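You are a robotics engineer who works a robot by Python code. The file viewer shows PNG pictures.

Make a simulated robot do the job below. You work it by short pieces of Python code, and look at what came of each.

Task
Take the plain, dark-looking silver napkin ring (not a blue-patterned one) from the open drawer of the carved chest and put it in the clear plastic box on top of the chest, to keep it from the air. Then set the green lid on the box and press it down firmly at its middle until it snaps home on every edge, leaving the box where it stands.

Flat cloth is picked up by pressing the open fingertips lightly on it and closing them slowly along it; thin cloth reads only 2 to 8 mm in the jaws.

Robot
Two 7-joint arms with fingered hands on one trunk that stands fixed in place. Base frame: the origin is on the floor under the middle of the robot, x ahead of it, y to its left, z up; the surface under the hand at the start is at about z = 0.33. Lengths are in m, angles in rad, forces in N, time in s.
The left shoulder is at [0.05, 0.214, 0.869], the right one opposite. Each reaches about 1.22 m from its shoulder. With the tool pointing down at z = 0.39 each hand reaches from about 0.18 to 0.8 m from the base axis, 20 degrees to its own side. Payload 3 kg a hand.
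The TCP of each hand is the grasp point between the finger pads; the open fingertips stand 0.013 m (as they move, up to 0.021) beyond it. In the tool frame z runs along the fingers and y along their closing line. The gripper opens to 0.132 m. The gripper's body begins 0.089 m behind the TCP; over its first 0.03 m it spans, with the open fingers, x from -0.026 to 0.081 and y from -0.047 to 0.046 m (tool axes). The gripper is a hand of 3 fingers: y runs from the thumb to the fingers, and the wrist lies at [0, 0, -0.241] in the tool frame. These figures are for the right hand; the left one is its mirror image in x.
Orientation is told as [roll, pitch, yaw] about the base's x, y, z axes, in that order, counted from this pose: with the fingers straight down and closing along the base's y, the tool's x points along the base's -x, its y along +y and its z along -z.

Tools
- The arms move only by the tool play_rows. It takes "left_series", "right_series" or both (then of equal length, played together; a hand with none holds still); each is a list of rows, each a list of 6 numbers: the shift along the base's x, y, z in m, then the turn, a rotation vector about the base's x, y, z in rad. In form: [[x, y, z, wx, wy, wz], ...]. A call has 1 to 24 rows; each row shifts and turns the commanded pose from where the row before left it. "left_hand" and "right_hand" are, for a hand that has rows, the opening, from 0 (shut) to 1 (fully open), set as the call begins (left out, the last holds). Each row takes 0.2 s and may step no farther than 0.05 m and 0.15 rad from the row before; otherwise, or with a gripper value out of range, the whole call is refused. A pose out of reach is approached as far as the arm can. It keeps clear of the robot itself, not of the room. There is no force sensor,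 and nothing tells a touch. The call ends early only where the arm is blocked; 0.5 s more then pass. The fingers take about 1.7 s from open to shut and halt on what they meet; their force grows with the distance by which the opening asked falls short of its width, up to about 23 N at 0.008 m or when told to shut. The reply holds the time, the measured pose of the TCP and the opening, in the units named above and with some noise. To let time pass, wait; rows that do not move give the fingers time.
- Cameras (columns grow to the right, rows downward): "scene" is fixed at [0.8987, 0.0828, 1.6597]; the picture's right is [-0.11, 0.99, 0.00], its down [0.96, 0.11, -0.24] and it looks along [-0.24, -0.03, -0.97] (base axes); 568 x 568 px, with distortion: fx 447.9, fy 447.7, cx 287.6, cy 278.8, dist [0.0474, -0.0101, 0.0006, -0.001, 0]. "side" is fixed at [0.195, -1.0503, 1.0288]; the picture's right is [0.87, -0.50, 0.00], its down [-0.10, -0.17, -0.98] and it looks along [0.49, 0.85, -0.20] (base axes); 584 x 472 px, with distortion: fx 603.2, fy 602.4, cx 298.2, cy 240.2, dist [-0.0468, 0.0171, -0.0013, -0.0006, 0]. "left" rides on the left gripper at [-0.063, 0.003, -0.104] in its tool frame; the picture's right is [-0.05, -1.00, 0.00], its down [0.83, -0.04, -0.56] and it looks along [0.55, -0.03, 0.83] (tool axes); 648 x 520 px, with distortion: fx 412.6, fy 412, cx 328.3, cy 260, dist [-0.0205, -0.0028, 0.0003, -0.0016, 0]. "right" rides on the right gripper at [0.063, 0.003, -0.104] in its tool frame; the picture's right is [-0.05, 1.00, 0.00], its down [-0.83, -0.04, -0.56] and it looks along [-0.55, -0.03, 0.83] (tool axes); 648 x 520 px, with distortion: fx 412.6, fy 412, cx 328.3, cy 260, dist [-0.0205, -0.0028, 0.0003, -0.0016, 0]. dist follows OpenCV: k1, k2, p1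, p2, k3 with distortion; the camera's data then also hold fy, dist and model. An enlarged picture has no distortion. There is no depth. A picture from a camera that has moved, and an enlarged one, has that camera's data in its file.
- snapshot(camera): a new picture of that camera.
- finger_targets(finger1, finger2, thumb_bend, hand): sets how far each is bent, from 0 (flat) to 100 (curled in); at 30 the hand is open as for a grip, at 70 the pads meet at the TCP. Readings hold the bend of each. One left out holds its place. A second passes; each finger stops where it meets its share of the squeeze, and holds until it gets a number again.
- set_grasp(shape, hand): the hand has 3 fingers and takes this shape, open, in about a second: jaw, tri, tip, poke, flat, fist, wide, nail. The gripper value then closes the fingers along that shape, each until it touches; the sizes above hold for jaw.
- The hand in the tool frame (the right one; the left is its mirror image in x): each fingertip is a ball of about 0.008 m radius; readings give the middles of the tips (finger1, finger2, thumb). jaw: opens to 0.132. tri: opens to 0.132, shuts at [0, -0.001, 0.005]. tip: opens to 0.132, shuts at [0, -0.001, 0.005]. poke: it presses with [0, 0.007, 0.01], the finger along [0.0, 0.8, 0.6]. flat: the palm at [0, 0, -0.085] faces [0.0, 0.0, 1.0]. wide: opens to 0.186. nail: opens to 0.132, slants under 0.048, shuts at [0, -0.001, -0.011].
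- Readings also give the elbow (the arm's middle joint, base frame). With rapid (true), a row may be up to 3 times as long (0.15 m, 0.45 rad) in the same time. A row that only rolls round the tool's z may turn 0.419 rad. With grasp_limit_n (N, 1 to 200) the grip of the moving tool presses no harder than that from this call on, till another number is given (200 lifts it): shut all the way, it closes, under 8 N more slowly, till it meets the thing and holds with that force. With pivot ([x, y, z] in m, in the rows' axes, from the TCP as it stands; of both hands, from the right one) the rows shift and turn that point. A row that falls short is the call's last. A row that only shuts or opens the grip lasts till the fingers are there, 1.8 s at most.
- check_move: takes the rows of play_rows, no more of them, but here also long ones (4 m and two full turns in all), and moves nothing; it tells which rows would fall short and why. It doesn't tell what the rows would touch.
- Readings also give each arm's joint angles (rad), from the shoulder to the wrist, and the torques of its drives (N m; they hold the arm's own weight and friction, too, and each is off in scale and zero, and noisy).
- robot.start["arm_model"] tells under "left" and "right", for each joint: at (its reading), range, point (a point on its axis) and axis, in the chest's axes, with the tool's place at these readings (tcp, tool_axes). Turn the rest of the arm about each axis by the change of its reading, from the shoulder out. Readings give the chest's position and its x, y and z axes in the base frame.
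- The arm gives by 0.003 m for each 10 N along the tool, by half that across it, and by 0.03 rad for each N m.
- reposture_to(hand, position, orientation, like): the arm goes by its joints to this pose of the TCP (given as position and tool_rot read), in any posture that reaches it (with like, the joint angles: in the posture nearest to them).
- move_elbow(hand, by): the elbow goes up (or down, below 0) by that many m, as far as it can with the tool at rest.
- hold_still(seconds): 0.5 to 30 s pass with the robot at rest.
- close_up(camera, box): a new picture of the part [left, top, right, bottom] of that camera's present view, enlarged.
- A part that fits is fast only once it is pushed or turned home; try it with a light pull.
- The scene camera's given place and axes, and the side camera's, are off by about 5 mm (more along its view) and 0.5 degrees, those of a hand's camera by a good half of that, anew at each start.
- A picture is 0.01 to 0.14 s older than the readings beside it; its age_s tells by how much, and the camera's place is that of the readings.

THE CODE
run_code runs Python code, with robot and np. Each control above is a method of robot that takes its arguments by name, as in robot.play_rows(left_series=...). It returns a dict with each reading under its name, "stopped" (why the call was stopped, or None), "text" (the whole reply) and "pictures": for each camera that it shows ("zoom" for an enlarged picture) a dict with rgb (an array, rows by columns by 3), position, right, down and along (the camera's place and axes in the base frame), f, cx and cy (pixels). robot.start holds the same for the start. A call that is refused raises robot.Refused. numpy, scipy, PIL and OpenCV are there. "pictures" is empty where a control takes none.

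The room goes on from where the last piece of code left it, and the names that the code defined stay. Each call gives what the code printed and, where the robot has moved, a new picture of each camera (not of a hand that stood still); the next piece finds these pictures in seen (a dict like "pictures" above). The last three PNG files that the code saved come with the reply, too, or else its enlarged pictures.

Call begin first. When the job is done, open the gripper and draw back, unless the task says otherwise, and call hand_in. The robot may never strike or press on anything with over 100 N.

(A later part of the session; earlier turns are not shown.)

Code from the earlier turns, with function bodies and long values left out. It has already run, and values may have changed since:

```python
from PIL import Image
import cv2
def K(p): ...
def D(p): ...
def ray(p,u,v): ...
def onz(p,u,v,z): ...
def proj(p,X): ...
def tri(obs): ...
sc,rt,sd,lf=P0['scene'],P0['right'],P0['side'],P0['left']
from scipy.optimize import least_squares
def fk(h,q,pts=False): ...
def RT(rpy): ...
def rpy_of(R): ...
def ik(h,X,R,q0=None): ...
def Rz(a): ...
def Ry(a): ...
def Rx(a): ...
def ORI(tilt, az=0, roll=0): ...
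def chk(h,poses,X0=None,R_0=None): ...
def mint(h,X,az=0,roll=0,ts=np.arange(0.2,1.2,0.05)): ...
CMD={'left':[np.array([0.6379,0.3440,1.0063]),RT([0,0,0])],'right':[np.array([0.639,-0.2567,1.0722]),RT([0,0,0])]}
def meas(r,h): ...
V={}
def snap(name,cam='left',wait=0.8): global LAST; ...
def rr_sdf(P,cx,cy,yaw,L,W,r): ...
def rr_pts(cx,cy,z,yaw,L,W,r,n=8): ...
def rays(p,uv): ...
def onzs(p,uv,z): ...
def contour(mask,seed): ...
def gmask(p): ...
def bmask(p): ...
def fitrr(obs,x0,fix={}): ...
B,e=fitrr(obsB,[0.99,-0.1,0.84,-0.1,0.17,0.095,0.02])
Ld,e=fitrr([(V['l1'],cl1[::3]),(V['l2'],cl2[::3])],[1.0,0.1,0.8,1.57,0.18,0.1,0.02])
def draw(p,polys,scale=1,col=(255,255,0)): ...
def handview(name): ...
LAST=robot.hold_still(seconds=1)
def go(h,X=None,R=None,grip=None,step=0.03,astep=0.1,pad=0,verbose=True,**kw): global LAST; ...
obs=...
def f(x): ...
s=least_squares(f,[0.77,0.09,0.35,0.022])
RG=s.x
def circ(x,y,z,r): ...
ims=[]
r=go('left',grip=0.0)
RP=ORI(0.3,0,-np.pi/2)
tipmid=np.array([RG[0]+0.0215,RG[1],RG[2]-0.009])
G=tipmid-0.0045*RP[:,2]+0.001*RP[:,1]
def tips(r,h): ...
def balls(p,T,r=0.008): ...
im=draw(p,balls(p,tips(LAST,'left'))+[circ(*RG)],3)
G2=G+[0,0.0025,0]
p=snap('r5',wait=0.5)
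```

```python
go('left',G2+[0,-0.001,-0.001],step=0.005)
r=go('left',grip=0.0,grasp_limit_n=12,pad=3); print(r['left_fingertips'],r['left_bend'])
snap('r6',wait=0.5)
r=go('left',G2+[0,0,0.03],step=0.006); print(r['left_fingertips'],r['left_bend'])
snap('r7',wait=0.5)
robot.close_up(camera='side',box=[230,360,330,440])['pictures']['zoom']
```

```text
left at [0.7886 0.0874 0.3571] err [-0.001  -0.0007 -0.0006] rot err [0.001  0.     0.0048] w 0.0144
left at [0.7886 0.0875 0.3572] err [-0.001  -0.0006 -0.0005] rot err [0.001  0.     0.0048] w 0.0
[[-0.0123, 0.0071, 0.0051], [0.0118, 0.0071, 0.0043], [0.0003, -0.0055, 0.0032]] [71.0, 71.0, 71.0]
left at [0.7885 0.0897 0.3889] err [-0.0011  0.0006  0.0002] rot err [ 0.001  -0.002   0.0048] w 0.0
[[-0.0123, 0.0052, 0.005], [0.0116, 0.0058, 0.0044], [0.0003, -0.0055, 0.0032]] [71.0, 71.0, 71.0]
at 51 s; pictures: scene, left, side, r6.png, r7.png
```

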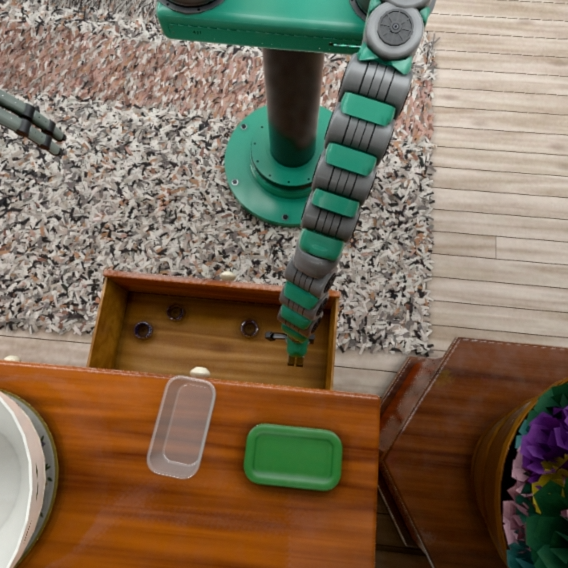

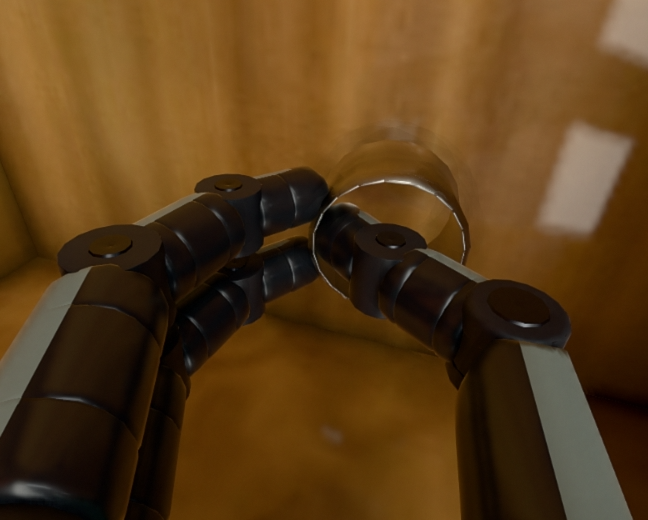

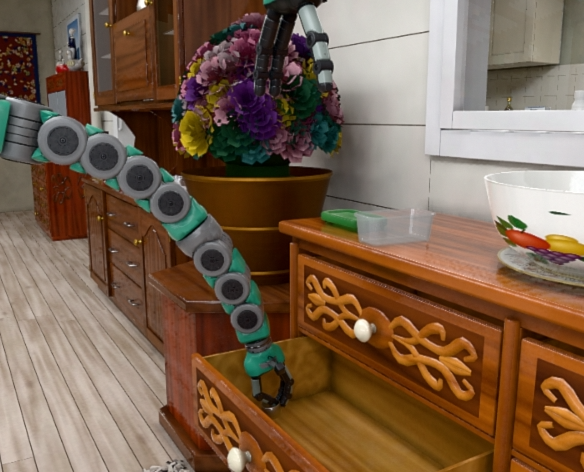

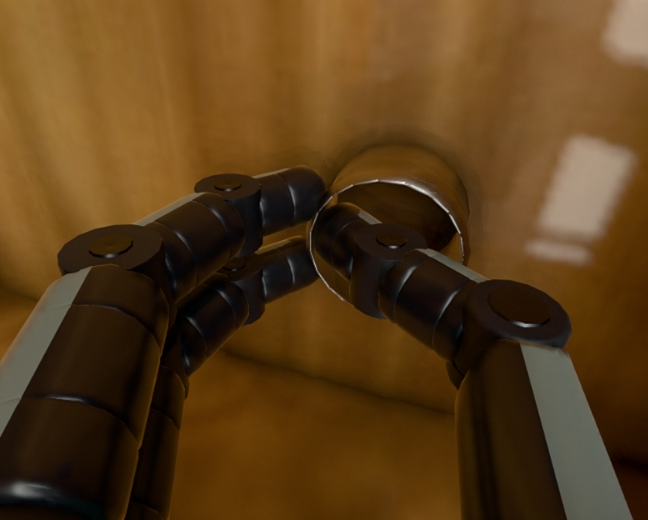

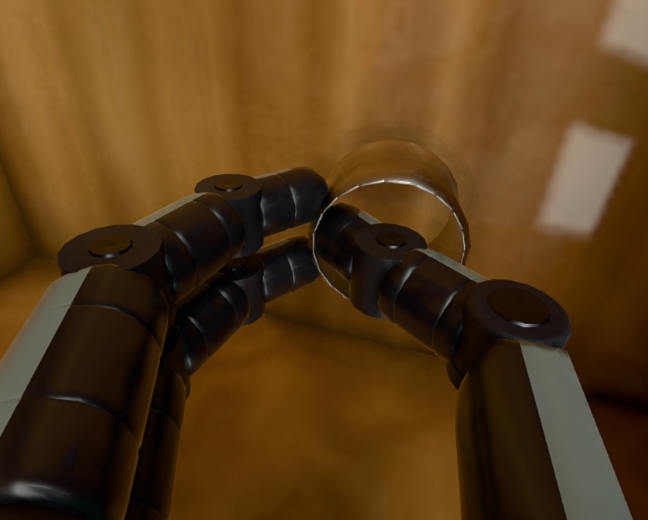

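```python
go('left',[0.76,0.09,0.55],step=0.025)
go('left',[0.75,0.06,0.93],step=0.03)
snap('r8',wait=0.5); print(LAST['left_fingertips'],LAST['left_joint angles'])
zs=robot.close_up(camera='left',box=[280,100,500,320])['pictures']['zoom']; V['r8z']=zs
Image.fromarray(zs['rgb']).save('a.png')
X,R=meas(LAST,'left'); c=proj(sd,X)[0]
zz=robot.close_up(camera='side',box=[int(c[0]-50),int(c[1]-45),int(c[0]+50),int(c[1]+35)])['pictures']['zoom']
Image.fromarray(zz['rgb']).save('b.png')
for x in [0.95,0.965,0.98]:
  for t in np.arange(0.5,0.85,0.05):
    Rr=ORI(t,-0.09,-np.pi/2)
    s=chk('left',[([0.85,-0.05,0.93],Rr),([x,-0.093,0.90],Rr),([x,-0.093,0.815],Rr)])
    if 'every' in s: print(x,t);break
```

```text
left at [0.7588 0.091  0.5484] err [-0.0012  0.001  -0.0016] rot err [ 0.001  -0.002   0.0028] w 0.0
left at [0.7477 0.0595 0.9281] err [-0.0023 -0.0005 -0.0019] rot err [0.001  0.     0.0028] w 0.0
[[-0.012, 0.0062, 0.0041], [0.0121, 0.0066, 0.0036], [-0.0002, -0.006, 0.0032]] [-0.211, 0.236, -0.033, 0.311, -0.033, 0.3, 0.284]
0.95 0.6000000000000001
0.965 0.6500000000000001
0.98 0.7000000000000002
at 57 s; pictures: scene, left, side, r8.png, a.png, b.png
```

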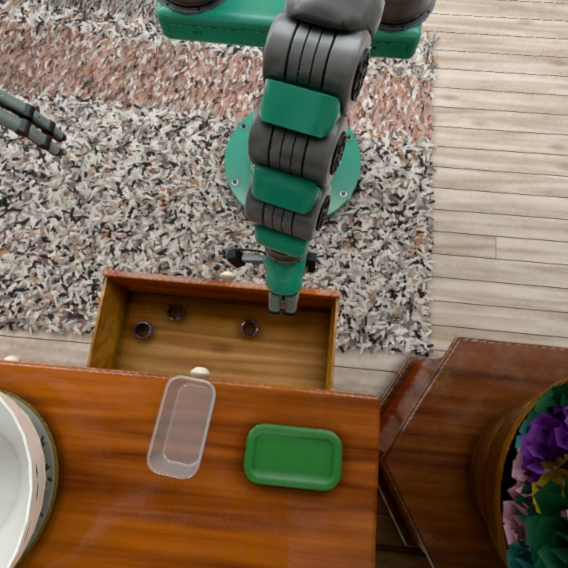

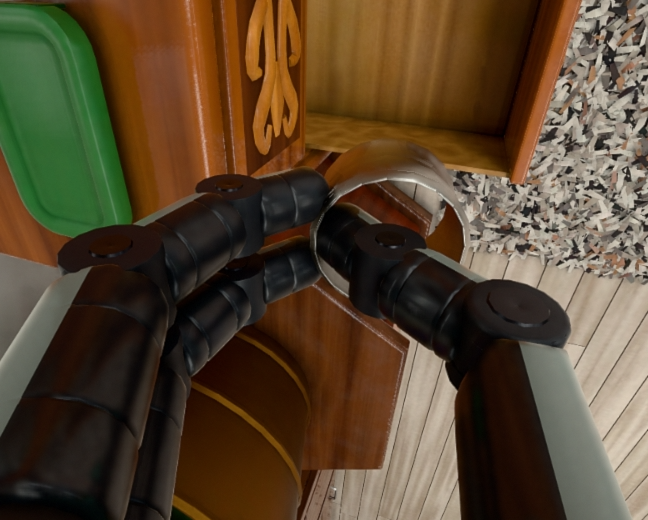

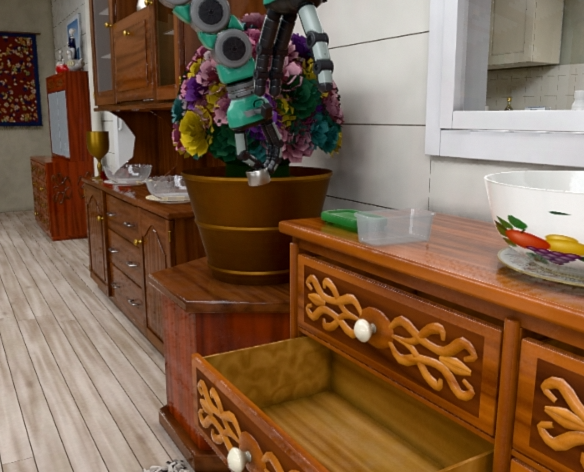

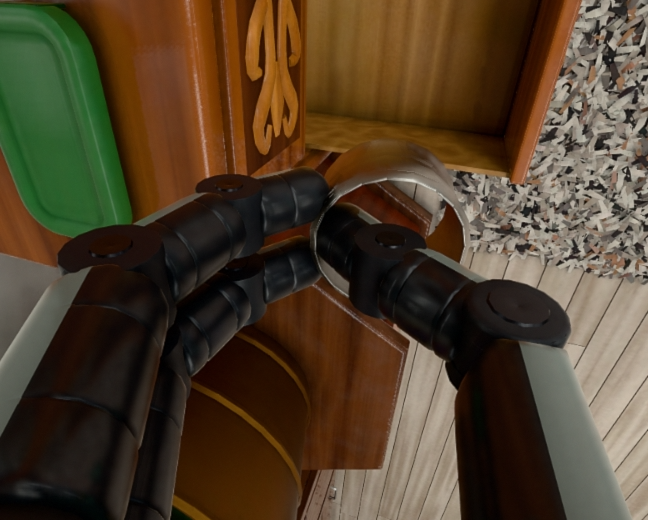

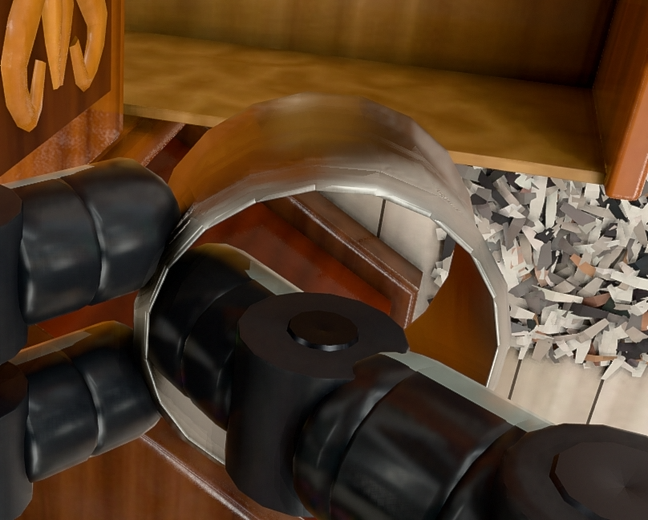

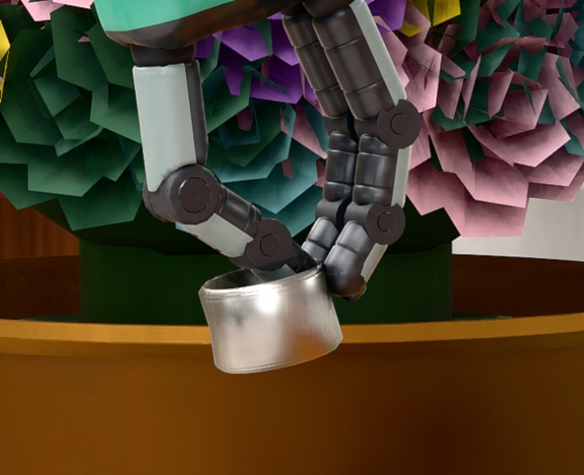

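```python
RB=ORI(0.70,-0.09,-np.pi/2)
go('left',[0.86,-0.06,0.94],RB,step=0.02,astep=0.05)
go('left',[0.975,-0.096,0.905],RB,step=0.02)
snap('p1',wait=0.7); print(LAST['left_joint angles'])
def sidezoom(name='b',box=(330,150,470,262)):
    zz=robot.close_up(camera='side',box=list(box))['pictures']['zoom']; V[name]=zz
    Image.fromarray(zz['rgb']).save(name+'.png'); return zz
sidezoom()
```

```text
left at [ 0.8595 -0.0614  0.9378] err [-0.0005 -0.0014 -0.0022] rot err [-0.0006  0.0041  0.0058] w 0.0
left at [ 0.9727 -0.0958  0.907 ] err [-0.0023  0.0002  0.002 ] rot err [-0.001   0.0001  0.0028] w 0.0
[-0.169, 0.489, -0.148, -0.019, -0.243, 0.367, 0.426]
at 62 s; pictures: scene, left, side, p1.png, b.png
```

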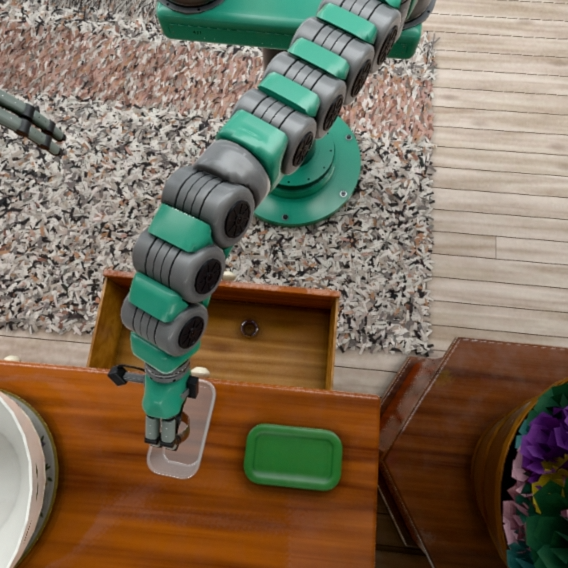

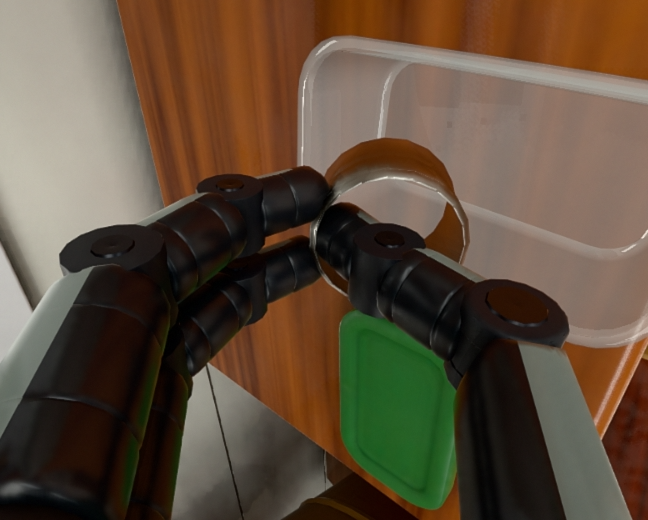

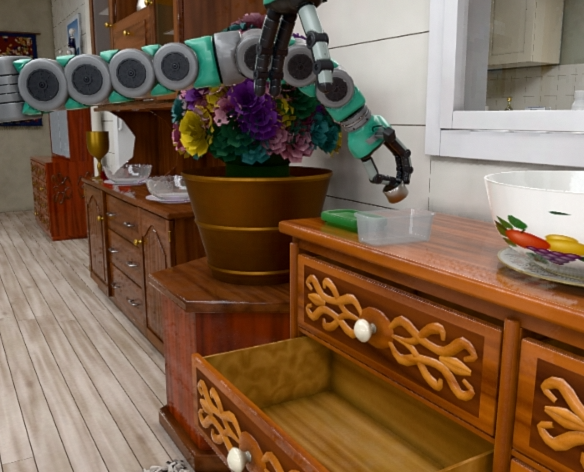

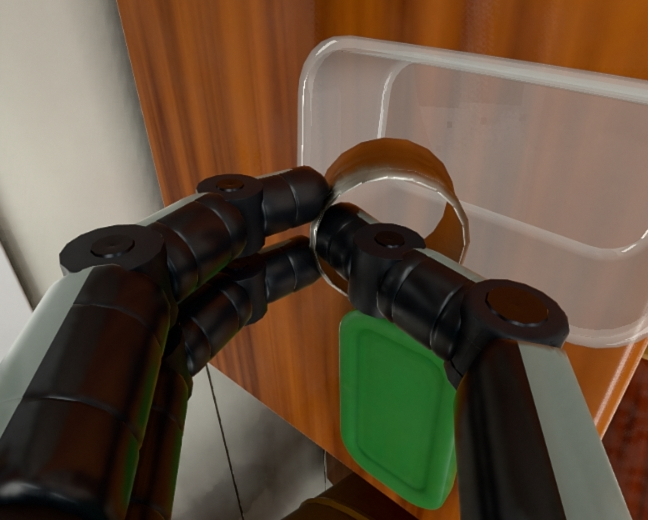

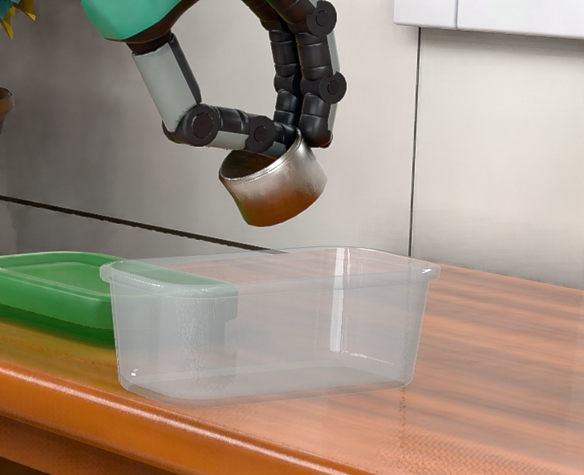

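```python
go('left',[0.976,-0.096,0.86],step=0.012)
go('left',[0.976,-0.096,0.838],step=0.006)
snap('p2',wait=0.5); sidezoom('b',(340,170,450,258))
```

```text
left at [ 0.9749 -0.0955  0.8594] err [-0.0011  0.0005 -0.0006] rot err [-0.001   0.0001  0.0028] w 0.0
left at [ 0.9748 -0.0962  0.8369] err [-0.0012 -0.0002 -0.0011] rot err [-0.001   0.0001  0.0028] w 0.0
at 65 s; pictures: scene, left, side, p2.png, b.png
```

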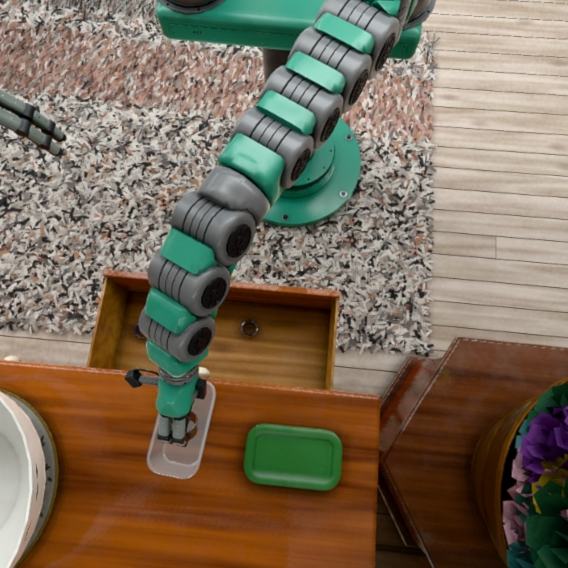

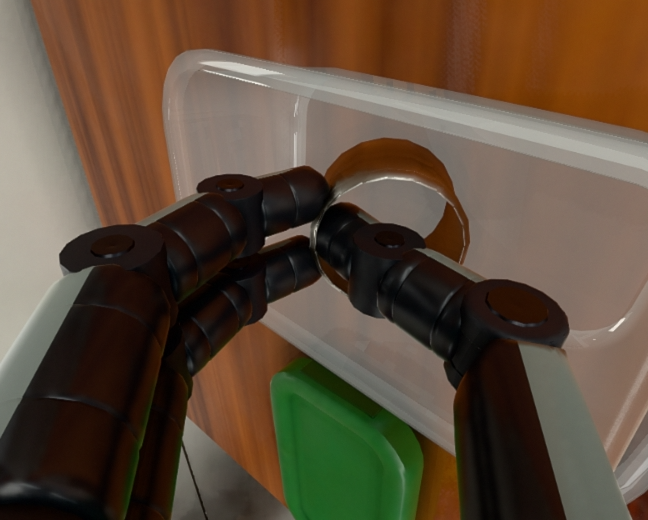

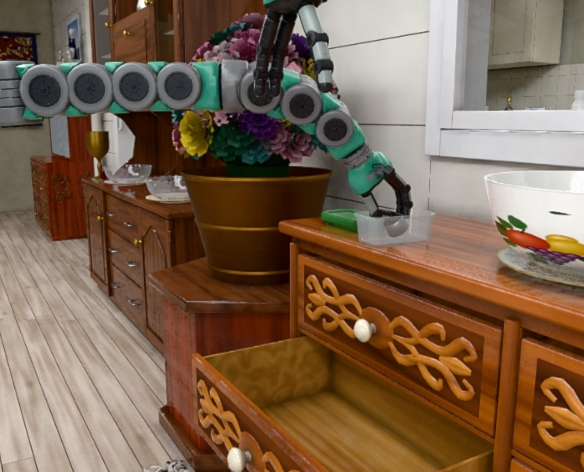

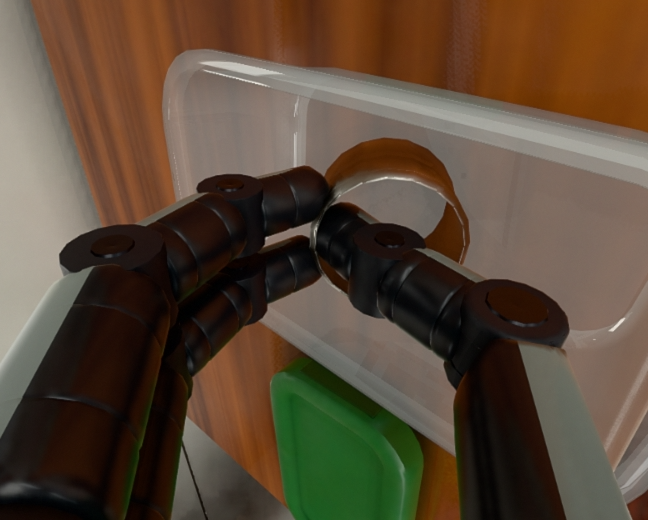

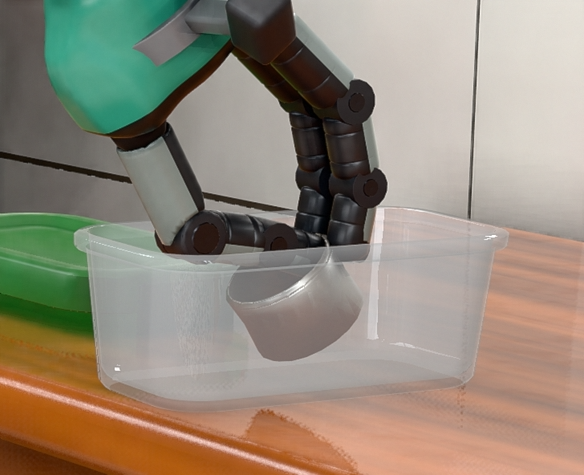

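```python
ims=[V['p2']['rgb'][110:330,280:500]]; sz=[]
for z in [0.834,0.831,0.828]:
    go('left',[0.976,-0.096,z],step=0.003)
    LAST=robot.hold_still(seconds=0.5)
    ims.append(robot.snapshot(camera='left')['pictures']['left']['rgb'][110:330,280:500])
    sz.append(robot.close_up(camera='side',box=[340,170,450,258])['pictures']['zoom']['rgb'])
Image.fromarray(cv2.resize(np.hstack(ims),None,fx=2,fy=2)).save('a.png'); Image.fromarray(np.hstack(sz)).save('b.png')
```

```text
left at [ 0.9753 -0.096   0.8323] err [-0.0007  0.     -0.0017] rot err [-0.001   0.0001  0.0028] w 0.0
left at [ 0.9751 -0.0966  0.8291] err [-0.0009 -0.0006 -0.0019] rot err [-0.001   0.0001  0.0028] w 0.0
left at [ 0.9738 -0.0933  0.8272] err [-0.0022  0.0027 -0.0008] rot err [-0.001   0.0001  0.0028] w 0.0
at 68 s; pictures: scene, left, side, a.png, b.png
```

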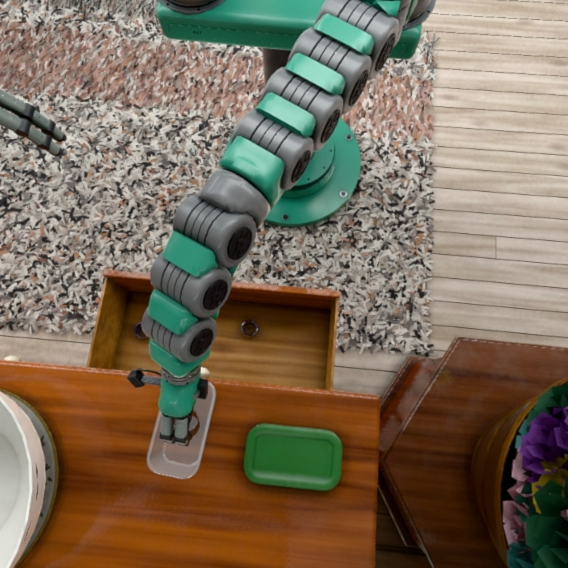

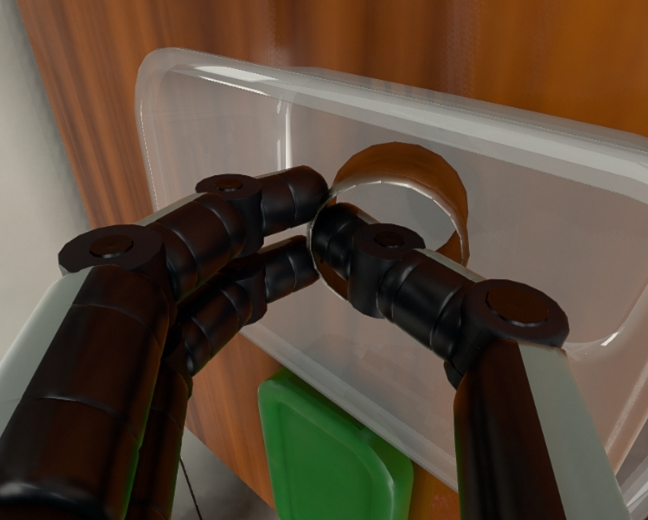

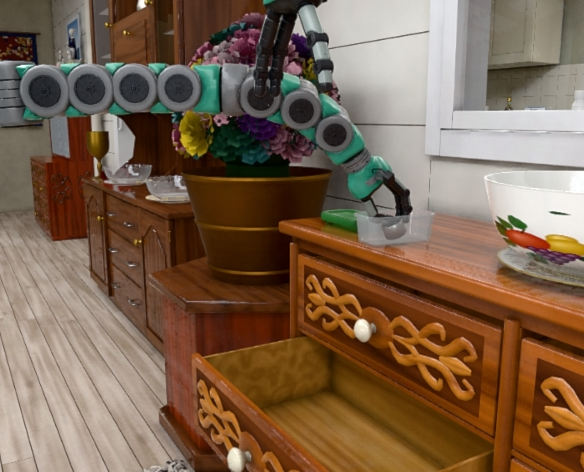

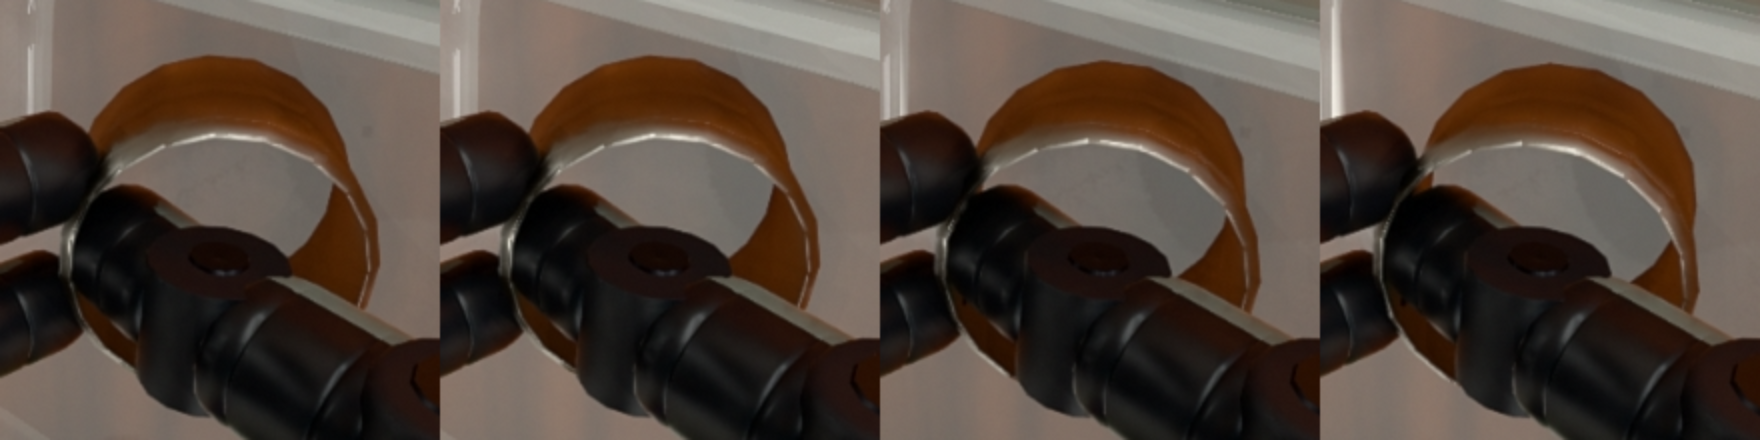

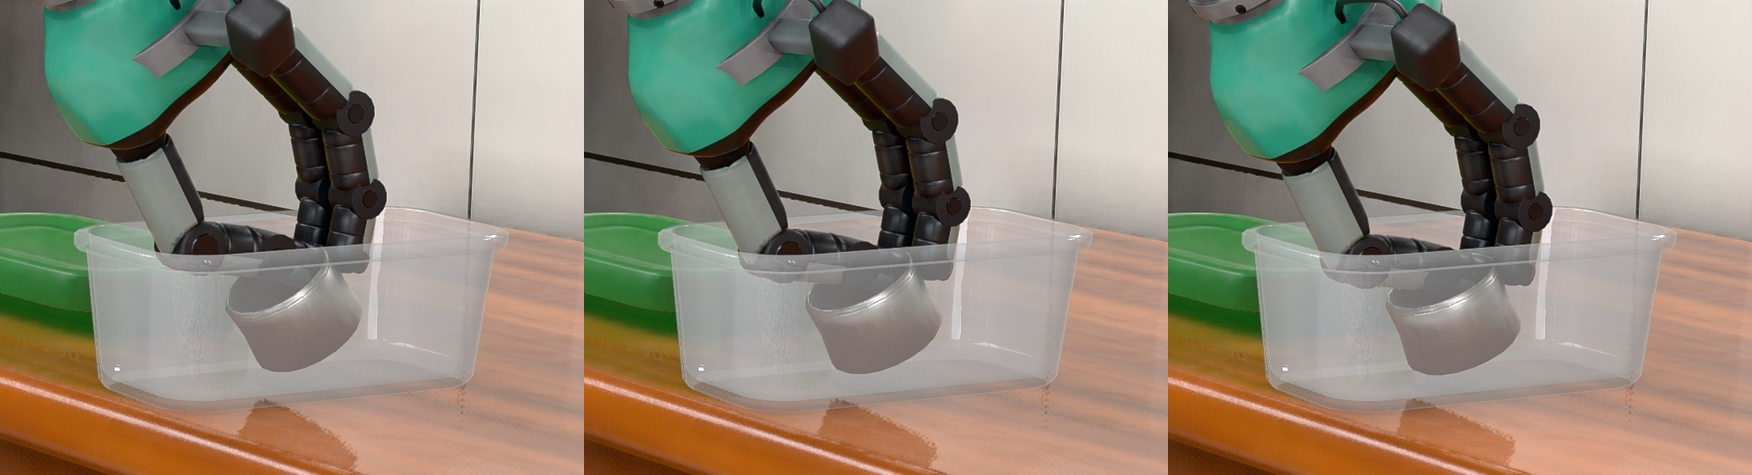

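```python
go('left',[0.976,-0.096,0.826],step=0.003)
go('left',grip=0.07,pad=4)
LAST=robot.hold_still(seconds=1); sidezoom('a',(340,170,450,258))
go('left',[0.974,-0.096,0.85],step=0.006)
go('left',[0.96,-0.096,0.92],step=0.015)
sidezoom('b',(340,170,450,258))
```

```text
left at [ 0.975  -0.0966  0.8257] err [-0.001  -0.0006 -0.0003] rot err [-0.001   0.0001  0.0028] w 0.0
left at [ 0.9751 -0.0965  0.826 ] err [-0.0009 -0.0005  0.    ] rot err [-0.001   0.0001  0.0028] w 0.0086
left at [ 0.9726 -0.0961  0.8499] err [-0.0014 -0.0001 -0.0001] rot err [-0.0021 -0.0008  0.0018] w 0.0079
left at [ 0.9584 -0.0954  0.9186] err [-0.0016  0.0006 -0.0014] rot err [-0.001   0.0001  0.0048] w 0.0079
at 75 s; pictures: scene, left, side, a.png, b.png
```

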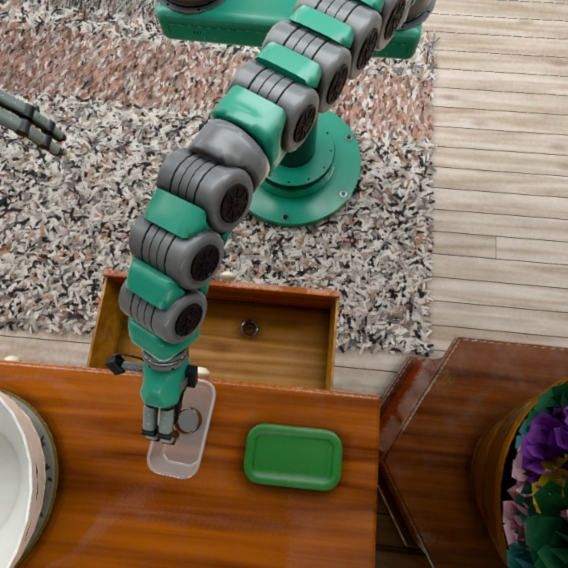

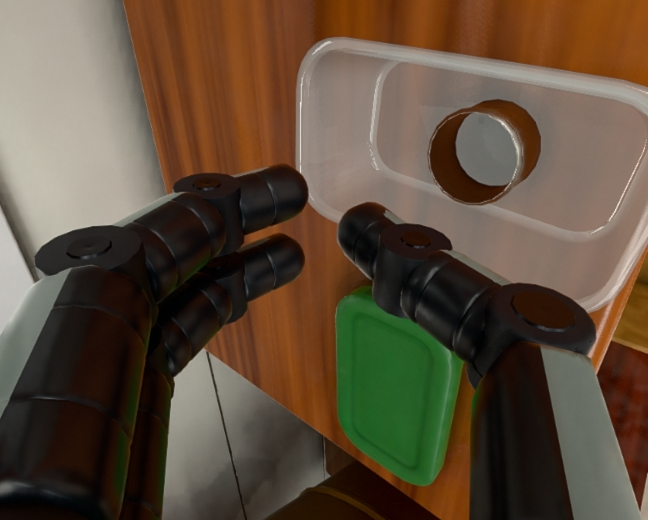

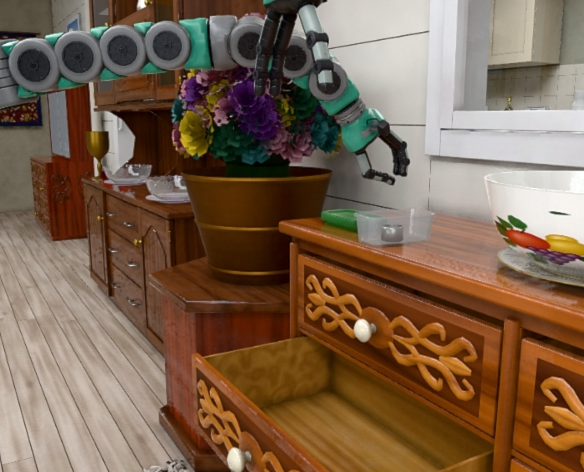

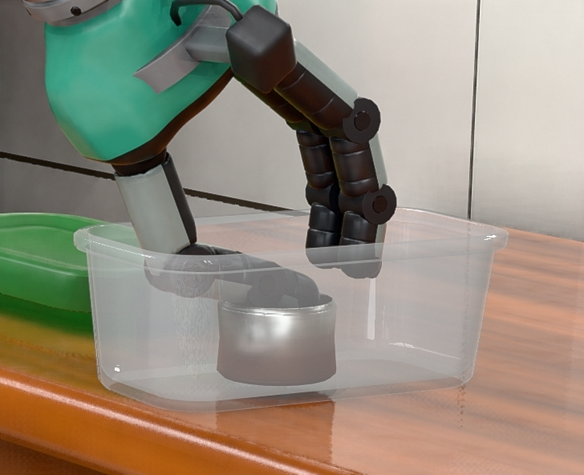

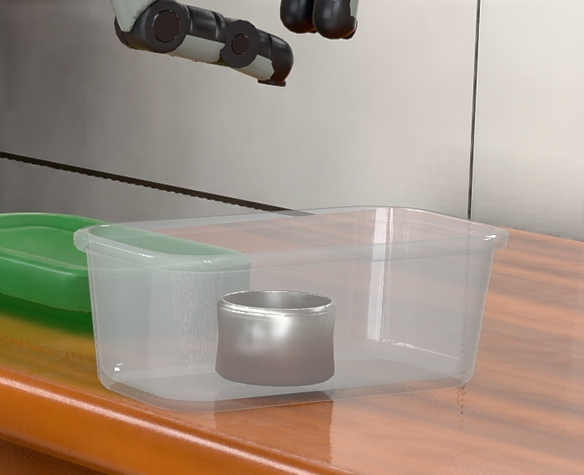

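```python
snap('p3',wait=0.5)
go('left',[0.84,0.05,0.98],ORI(0.55,0,-0.8),step=0.025,astep=0.07)
go('left',[0.72,0.24,1.0],ORI(0.45),step=0.025,astep=0.07)
RR=ORI(1.0,0.45,0)
print(chk('right',[([0.68,-0.2,1.0],ORI(0.6,0.2)),([0.79,0.0,0.83],RR)]))
go('right',[0.68,-0.2,1.0],ORI(0.6,0.2),step=0.025,astep=0.07)
go('right',[0.79,0.0,0.83],RR,step=0.02,astep=0.05)
snap('q1','right'); print(LAST['right_joint angles'])
```

```text
left at [0.8394 0.0517 0.9768] err [-0.0006  0.0017 -0.0032] rot err [-0.0031  0.0002  0.0054] w 0.0079
left at [0.7196 0.2362 1.0001] err [-0.0004 -0.0038  0.0001] rot err [-0.0018 -0.001  -0.0019] w 0.0079
every row is in reach
right at [ 0.6808 -0.2027  1.0011] err [ 0.0008 -0.0027  0.0011] rot err [-0.0049 -0.001   0.0006] w 0.132
right at [ 0.7925 -0.0004  0.8297] err [ 0.0025 -0.0004 -0.0003] rot err [ 0.003   0.0037 -0.0023] w 0.132
[-0.368, 0.262, 0.295, 0.48, -0.36, -0.171, -1.878]
at 88 s; pictures: scene, right, left, side, p3.png, q1.png
```

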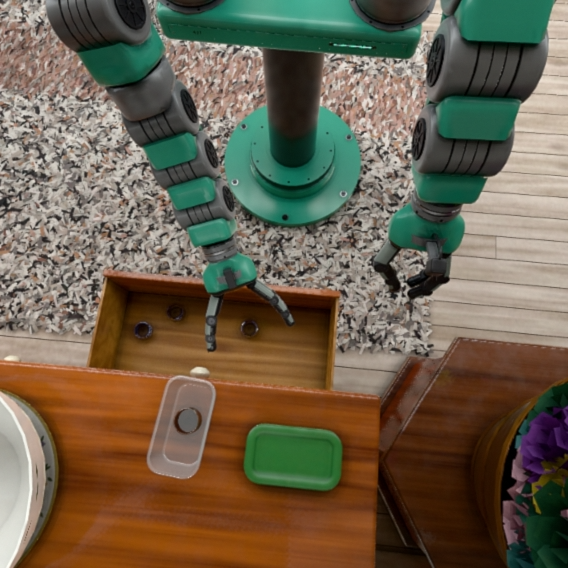

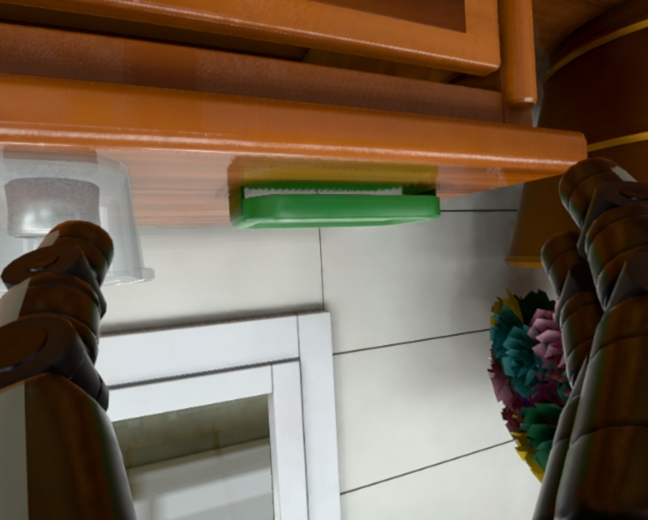

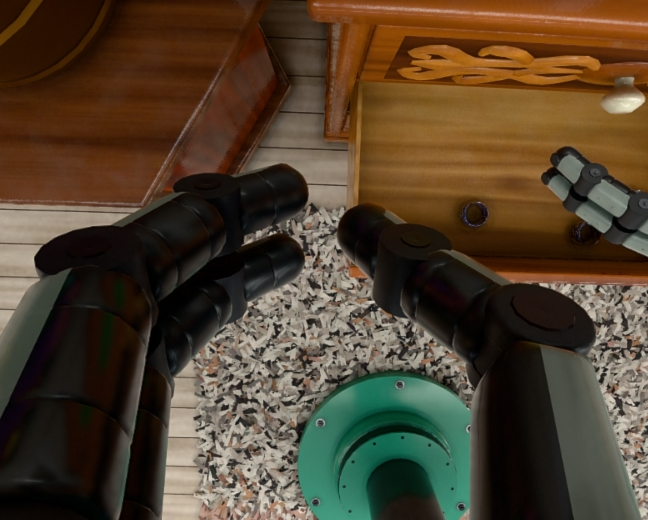

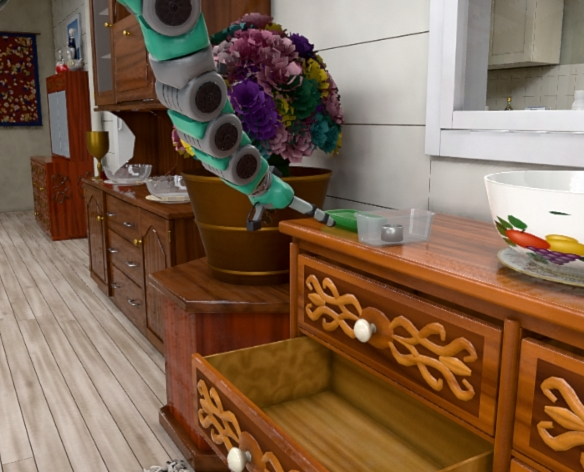

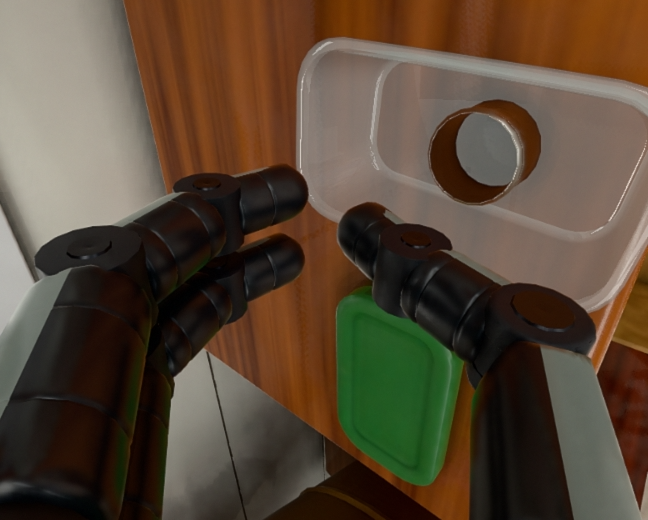

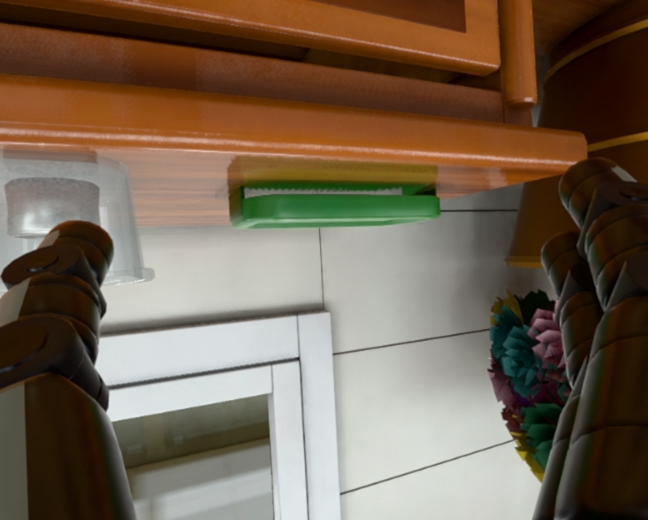

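```python
zz=robot.close_up(camera='right',box=[215,140,455,260])['pictures']['zoom']; V['q1z']=zz
zb=robot.close_up(camera='right',box=[0,130,200,300])['pictures']['zoom']; V['q1b']=zb
def up(im,s=2): return cv2.resize(im,None,fx=s,fy=s,interpolation=cv2.INTER_CUBIC)
Image.fromarray(up(zz['rgb'][::-1,::-1])).save('a.png')
polys=[rr_pts(Ld[0],Ld[1],z,*Ld[3:]) for z in [0.78,0.79,0.80,0.81]]
Image.fromarray(draw(zz,polys,2)[::-1,::-1]).save('b.png')
polys=[rr_pts(B[0],B[1],z,*B[3:]) for z in [0.83,0.84]]
Image.fromarray(draw(zb,polys,2)[::-1,::-1]).save('c.png')
```

```text
at 88 s; pictures: a.png, b.png, c.png
```

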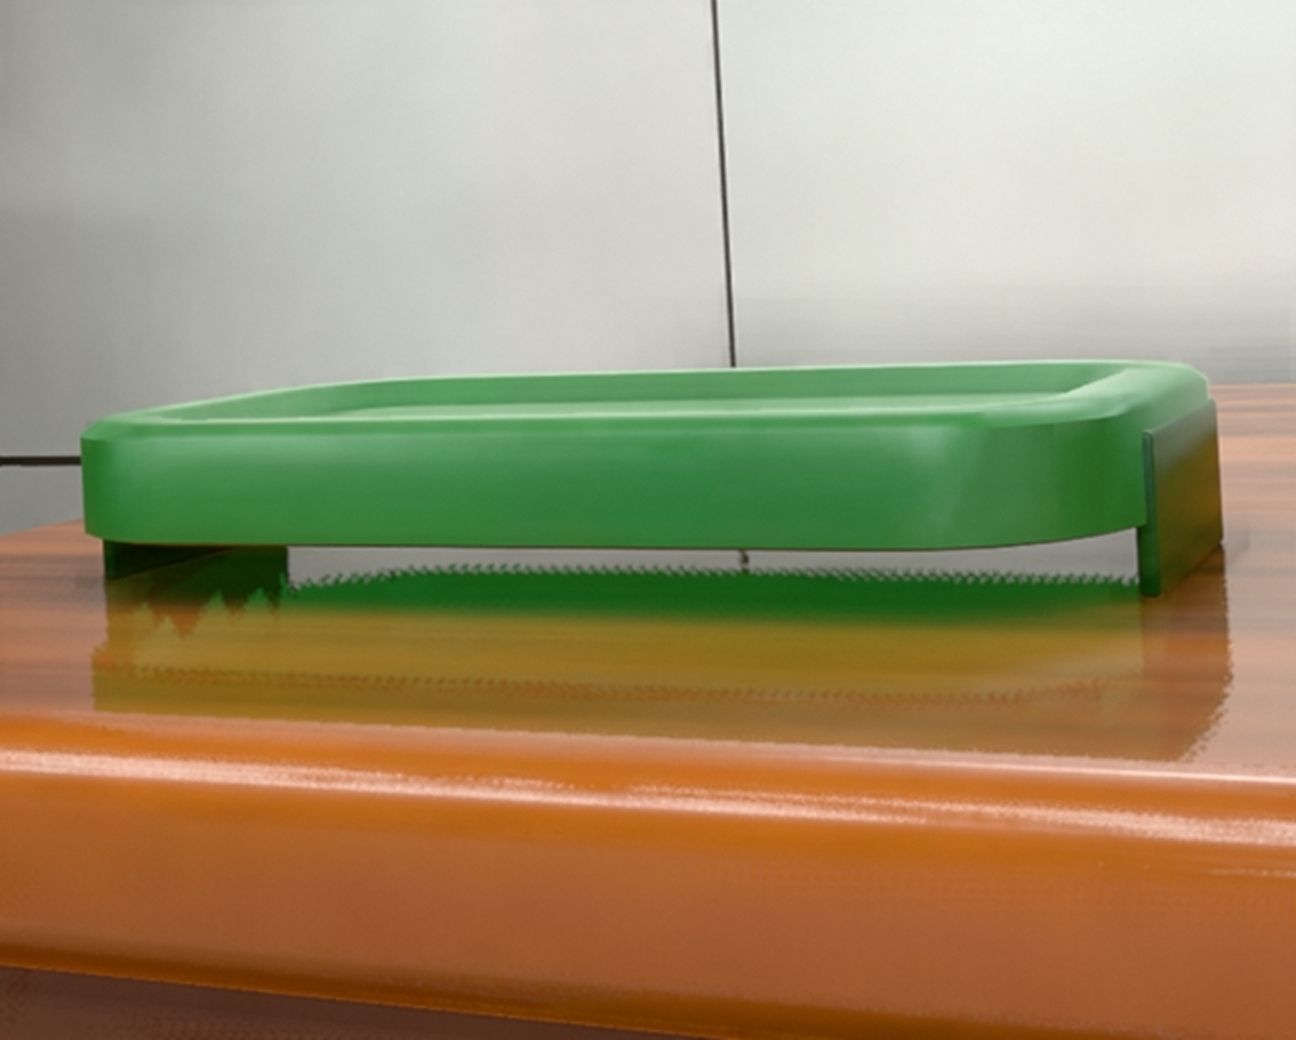

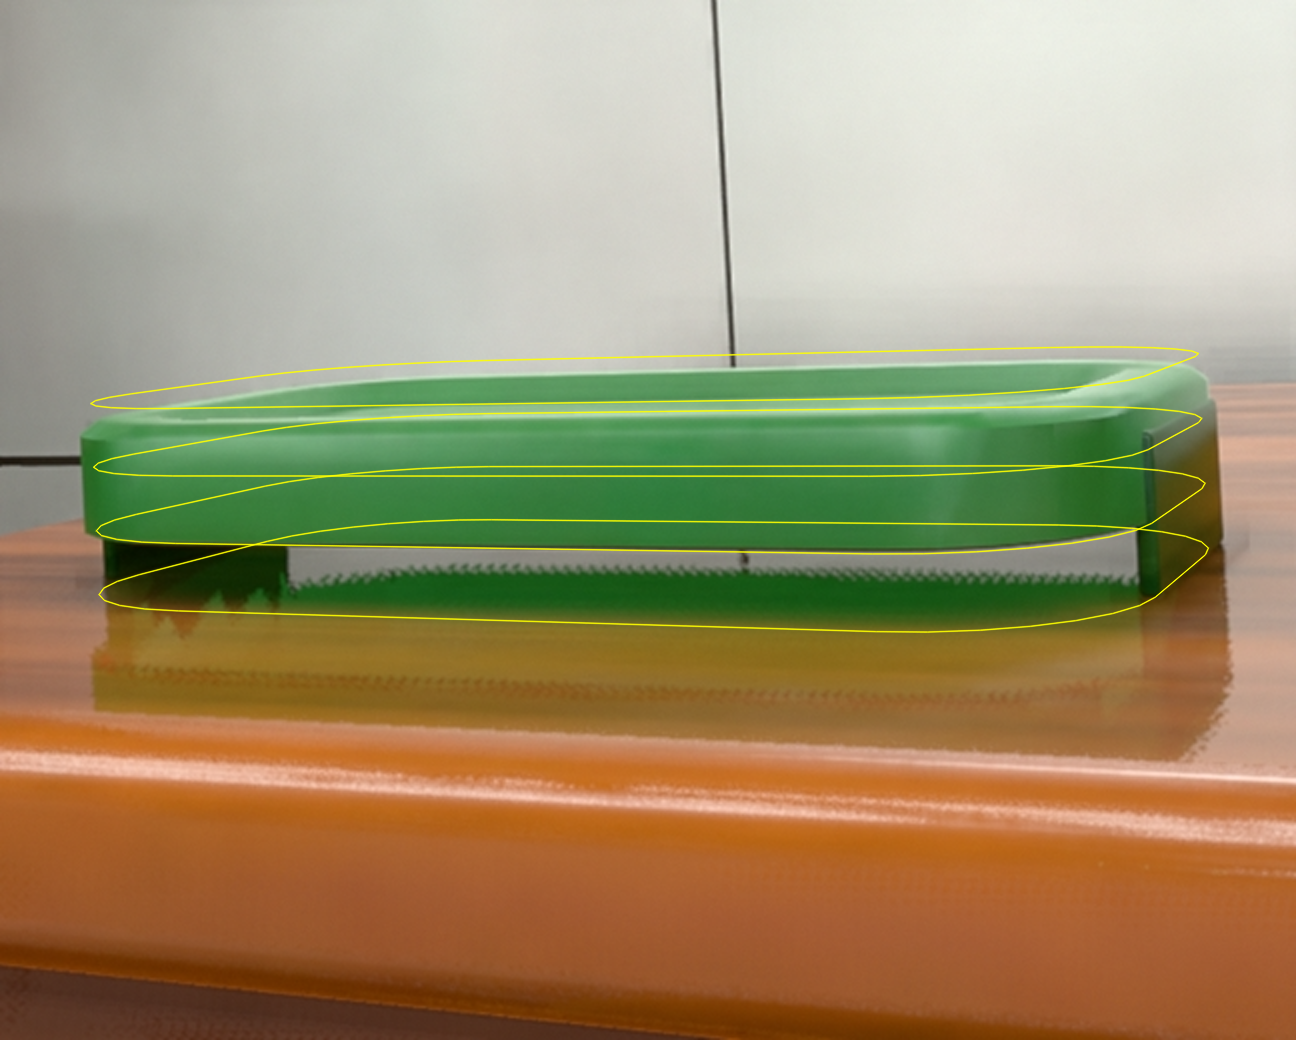

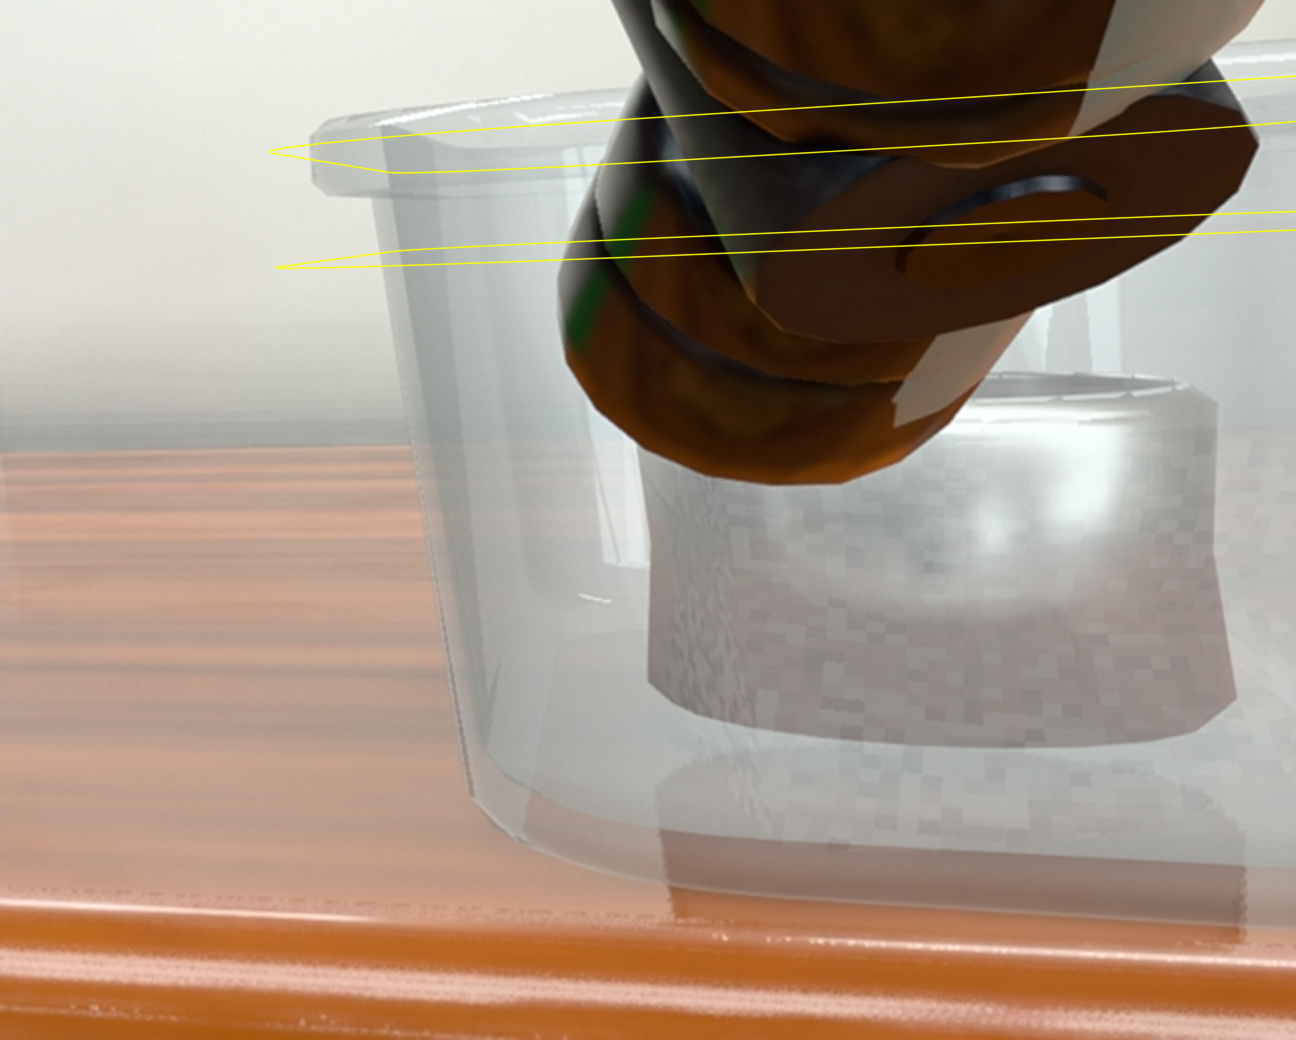

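```python
go('right',[0.68,-0.2,1.0],ORI(0.6,0.2),step=0.02,astep=0.05)
go('right',[0.64,-0.33,1.02],ORI(0.3,0,-np.pi/2))
go('right',[0.64,-0.33,1.02],ORI(0.3,0,-np.pi))
print(LAST['right_joint angles'])
r=robot.set_grasp(shape='wide',hand='left'); print(r['left_fingertips'],r['left_bend'],r['left_width'])
for t in [0.6,0.65,0.7,0.75]:
  for az,c in [(-0.8,[0.95,0.085]),(-0.95,[0.945,0.085]),(-1.1,[0.94,0.085])]:
    Ra=ORI(t,0.01); Rb=ORI(t,az)
    pa=np.array([0.9986,0.101,0.80])+0.013*Ra[:,2]; pb=np.array(c+[0.80])+0.013*Rb[:,2]
    print(t,az,chk('left',[([0.85,0.12,0.95],Ra),(pa+[0,0,0.06],Ra),(pa,Ra),(pa-[0.04,0,0],Ra),(pb,Rb),(pb+[0,0,0.05],Rb)])[:150])
```

```text
right at [ 0.6814 -0.2001  1.0003] err [ 0.0014 -0.0001  0.0003] rot err [ 0.002  -0.0016 -0.0019] w 0.132
right at [ 0.6413 -0.3282  1.02  ] err [0.0013 0.0018 0.    ] rot err [ 0.001  -0.001  -0.0022] w 0.132
right at [ 0.6424 -0.3305  1.0197] err [ 0.0024 -0.0005 -0.0003] rot err [-0.      0.004   0.0026] w 0.132
[0.616, 0.089, -0.351, 0.372, 0.86, 0.375, 0.951]
[[-0.0115, 0.096, -0.0074], [0.0121, 0.0977, -0.0082], [0.0001, -0.0968, -0.0101]] [9.0, 7.0, 32.0] 0.1505
0.6 -0.8 every row is in reach
0.6 -0.95 every row is in reach
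0.6 -1.1 left hand would fall short: row 5, 6 (row 5: the arm can't take that pose from this posture; short by 0.001 m and 0.052 rad; no clear posture reaches 
0.65 -0.8 every row is in reach
0.65 -0.95 every row is in reach
0.65 -1.1 left hand would fall short: row 6 (row 6: the arm can't take that pose from this posture; short by 0.025 m and 0.017 rad; no clear posture reaches the
0.7 -0.8 every row is in reach
0.7 -0.95 every row is in reach
0.7 -1.1 every row is in reach
0.75 -0.8 every row is in reach
0.75 -0.95 every row is in reach
0.75 -1.1 every row is in reach
at 100 s; pictures: scene, right, left, side
```

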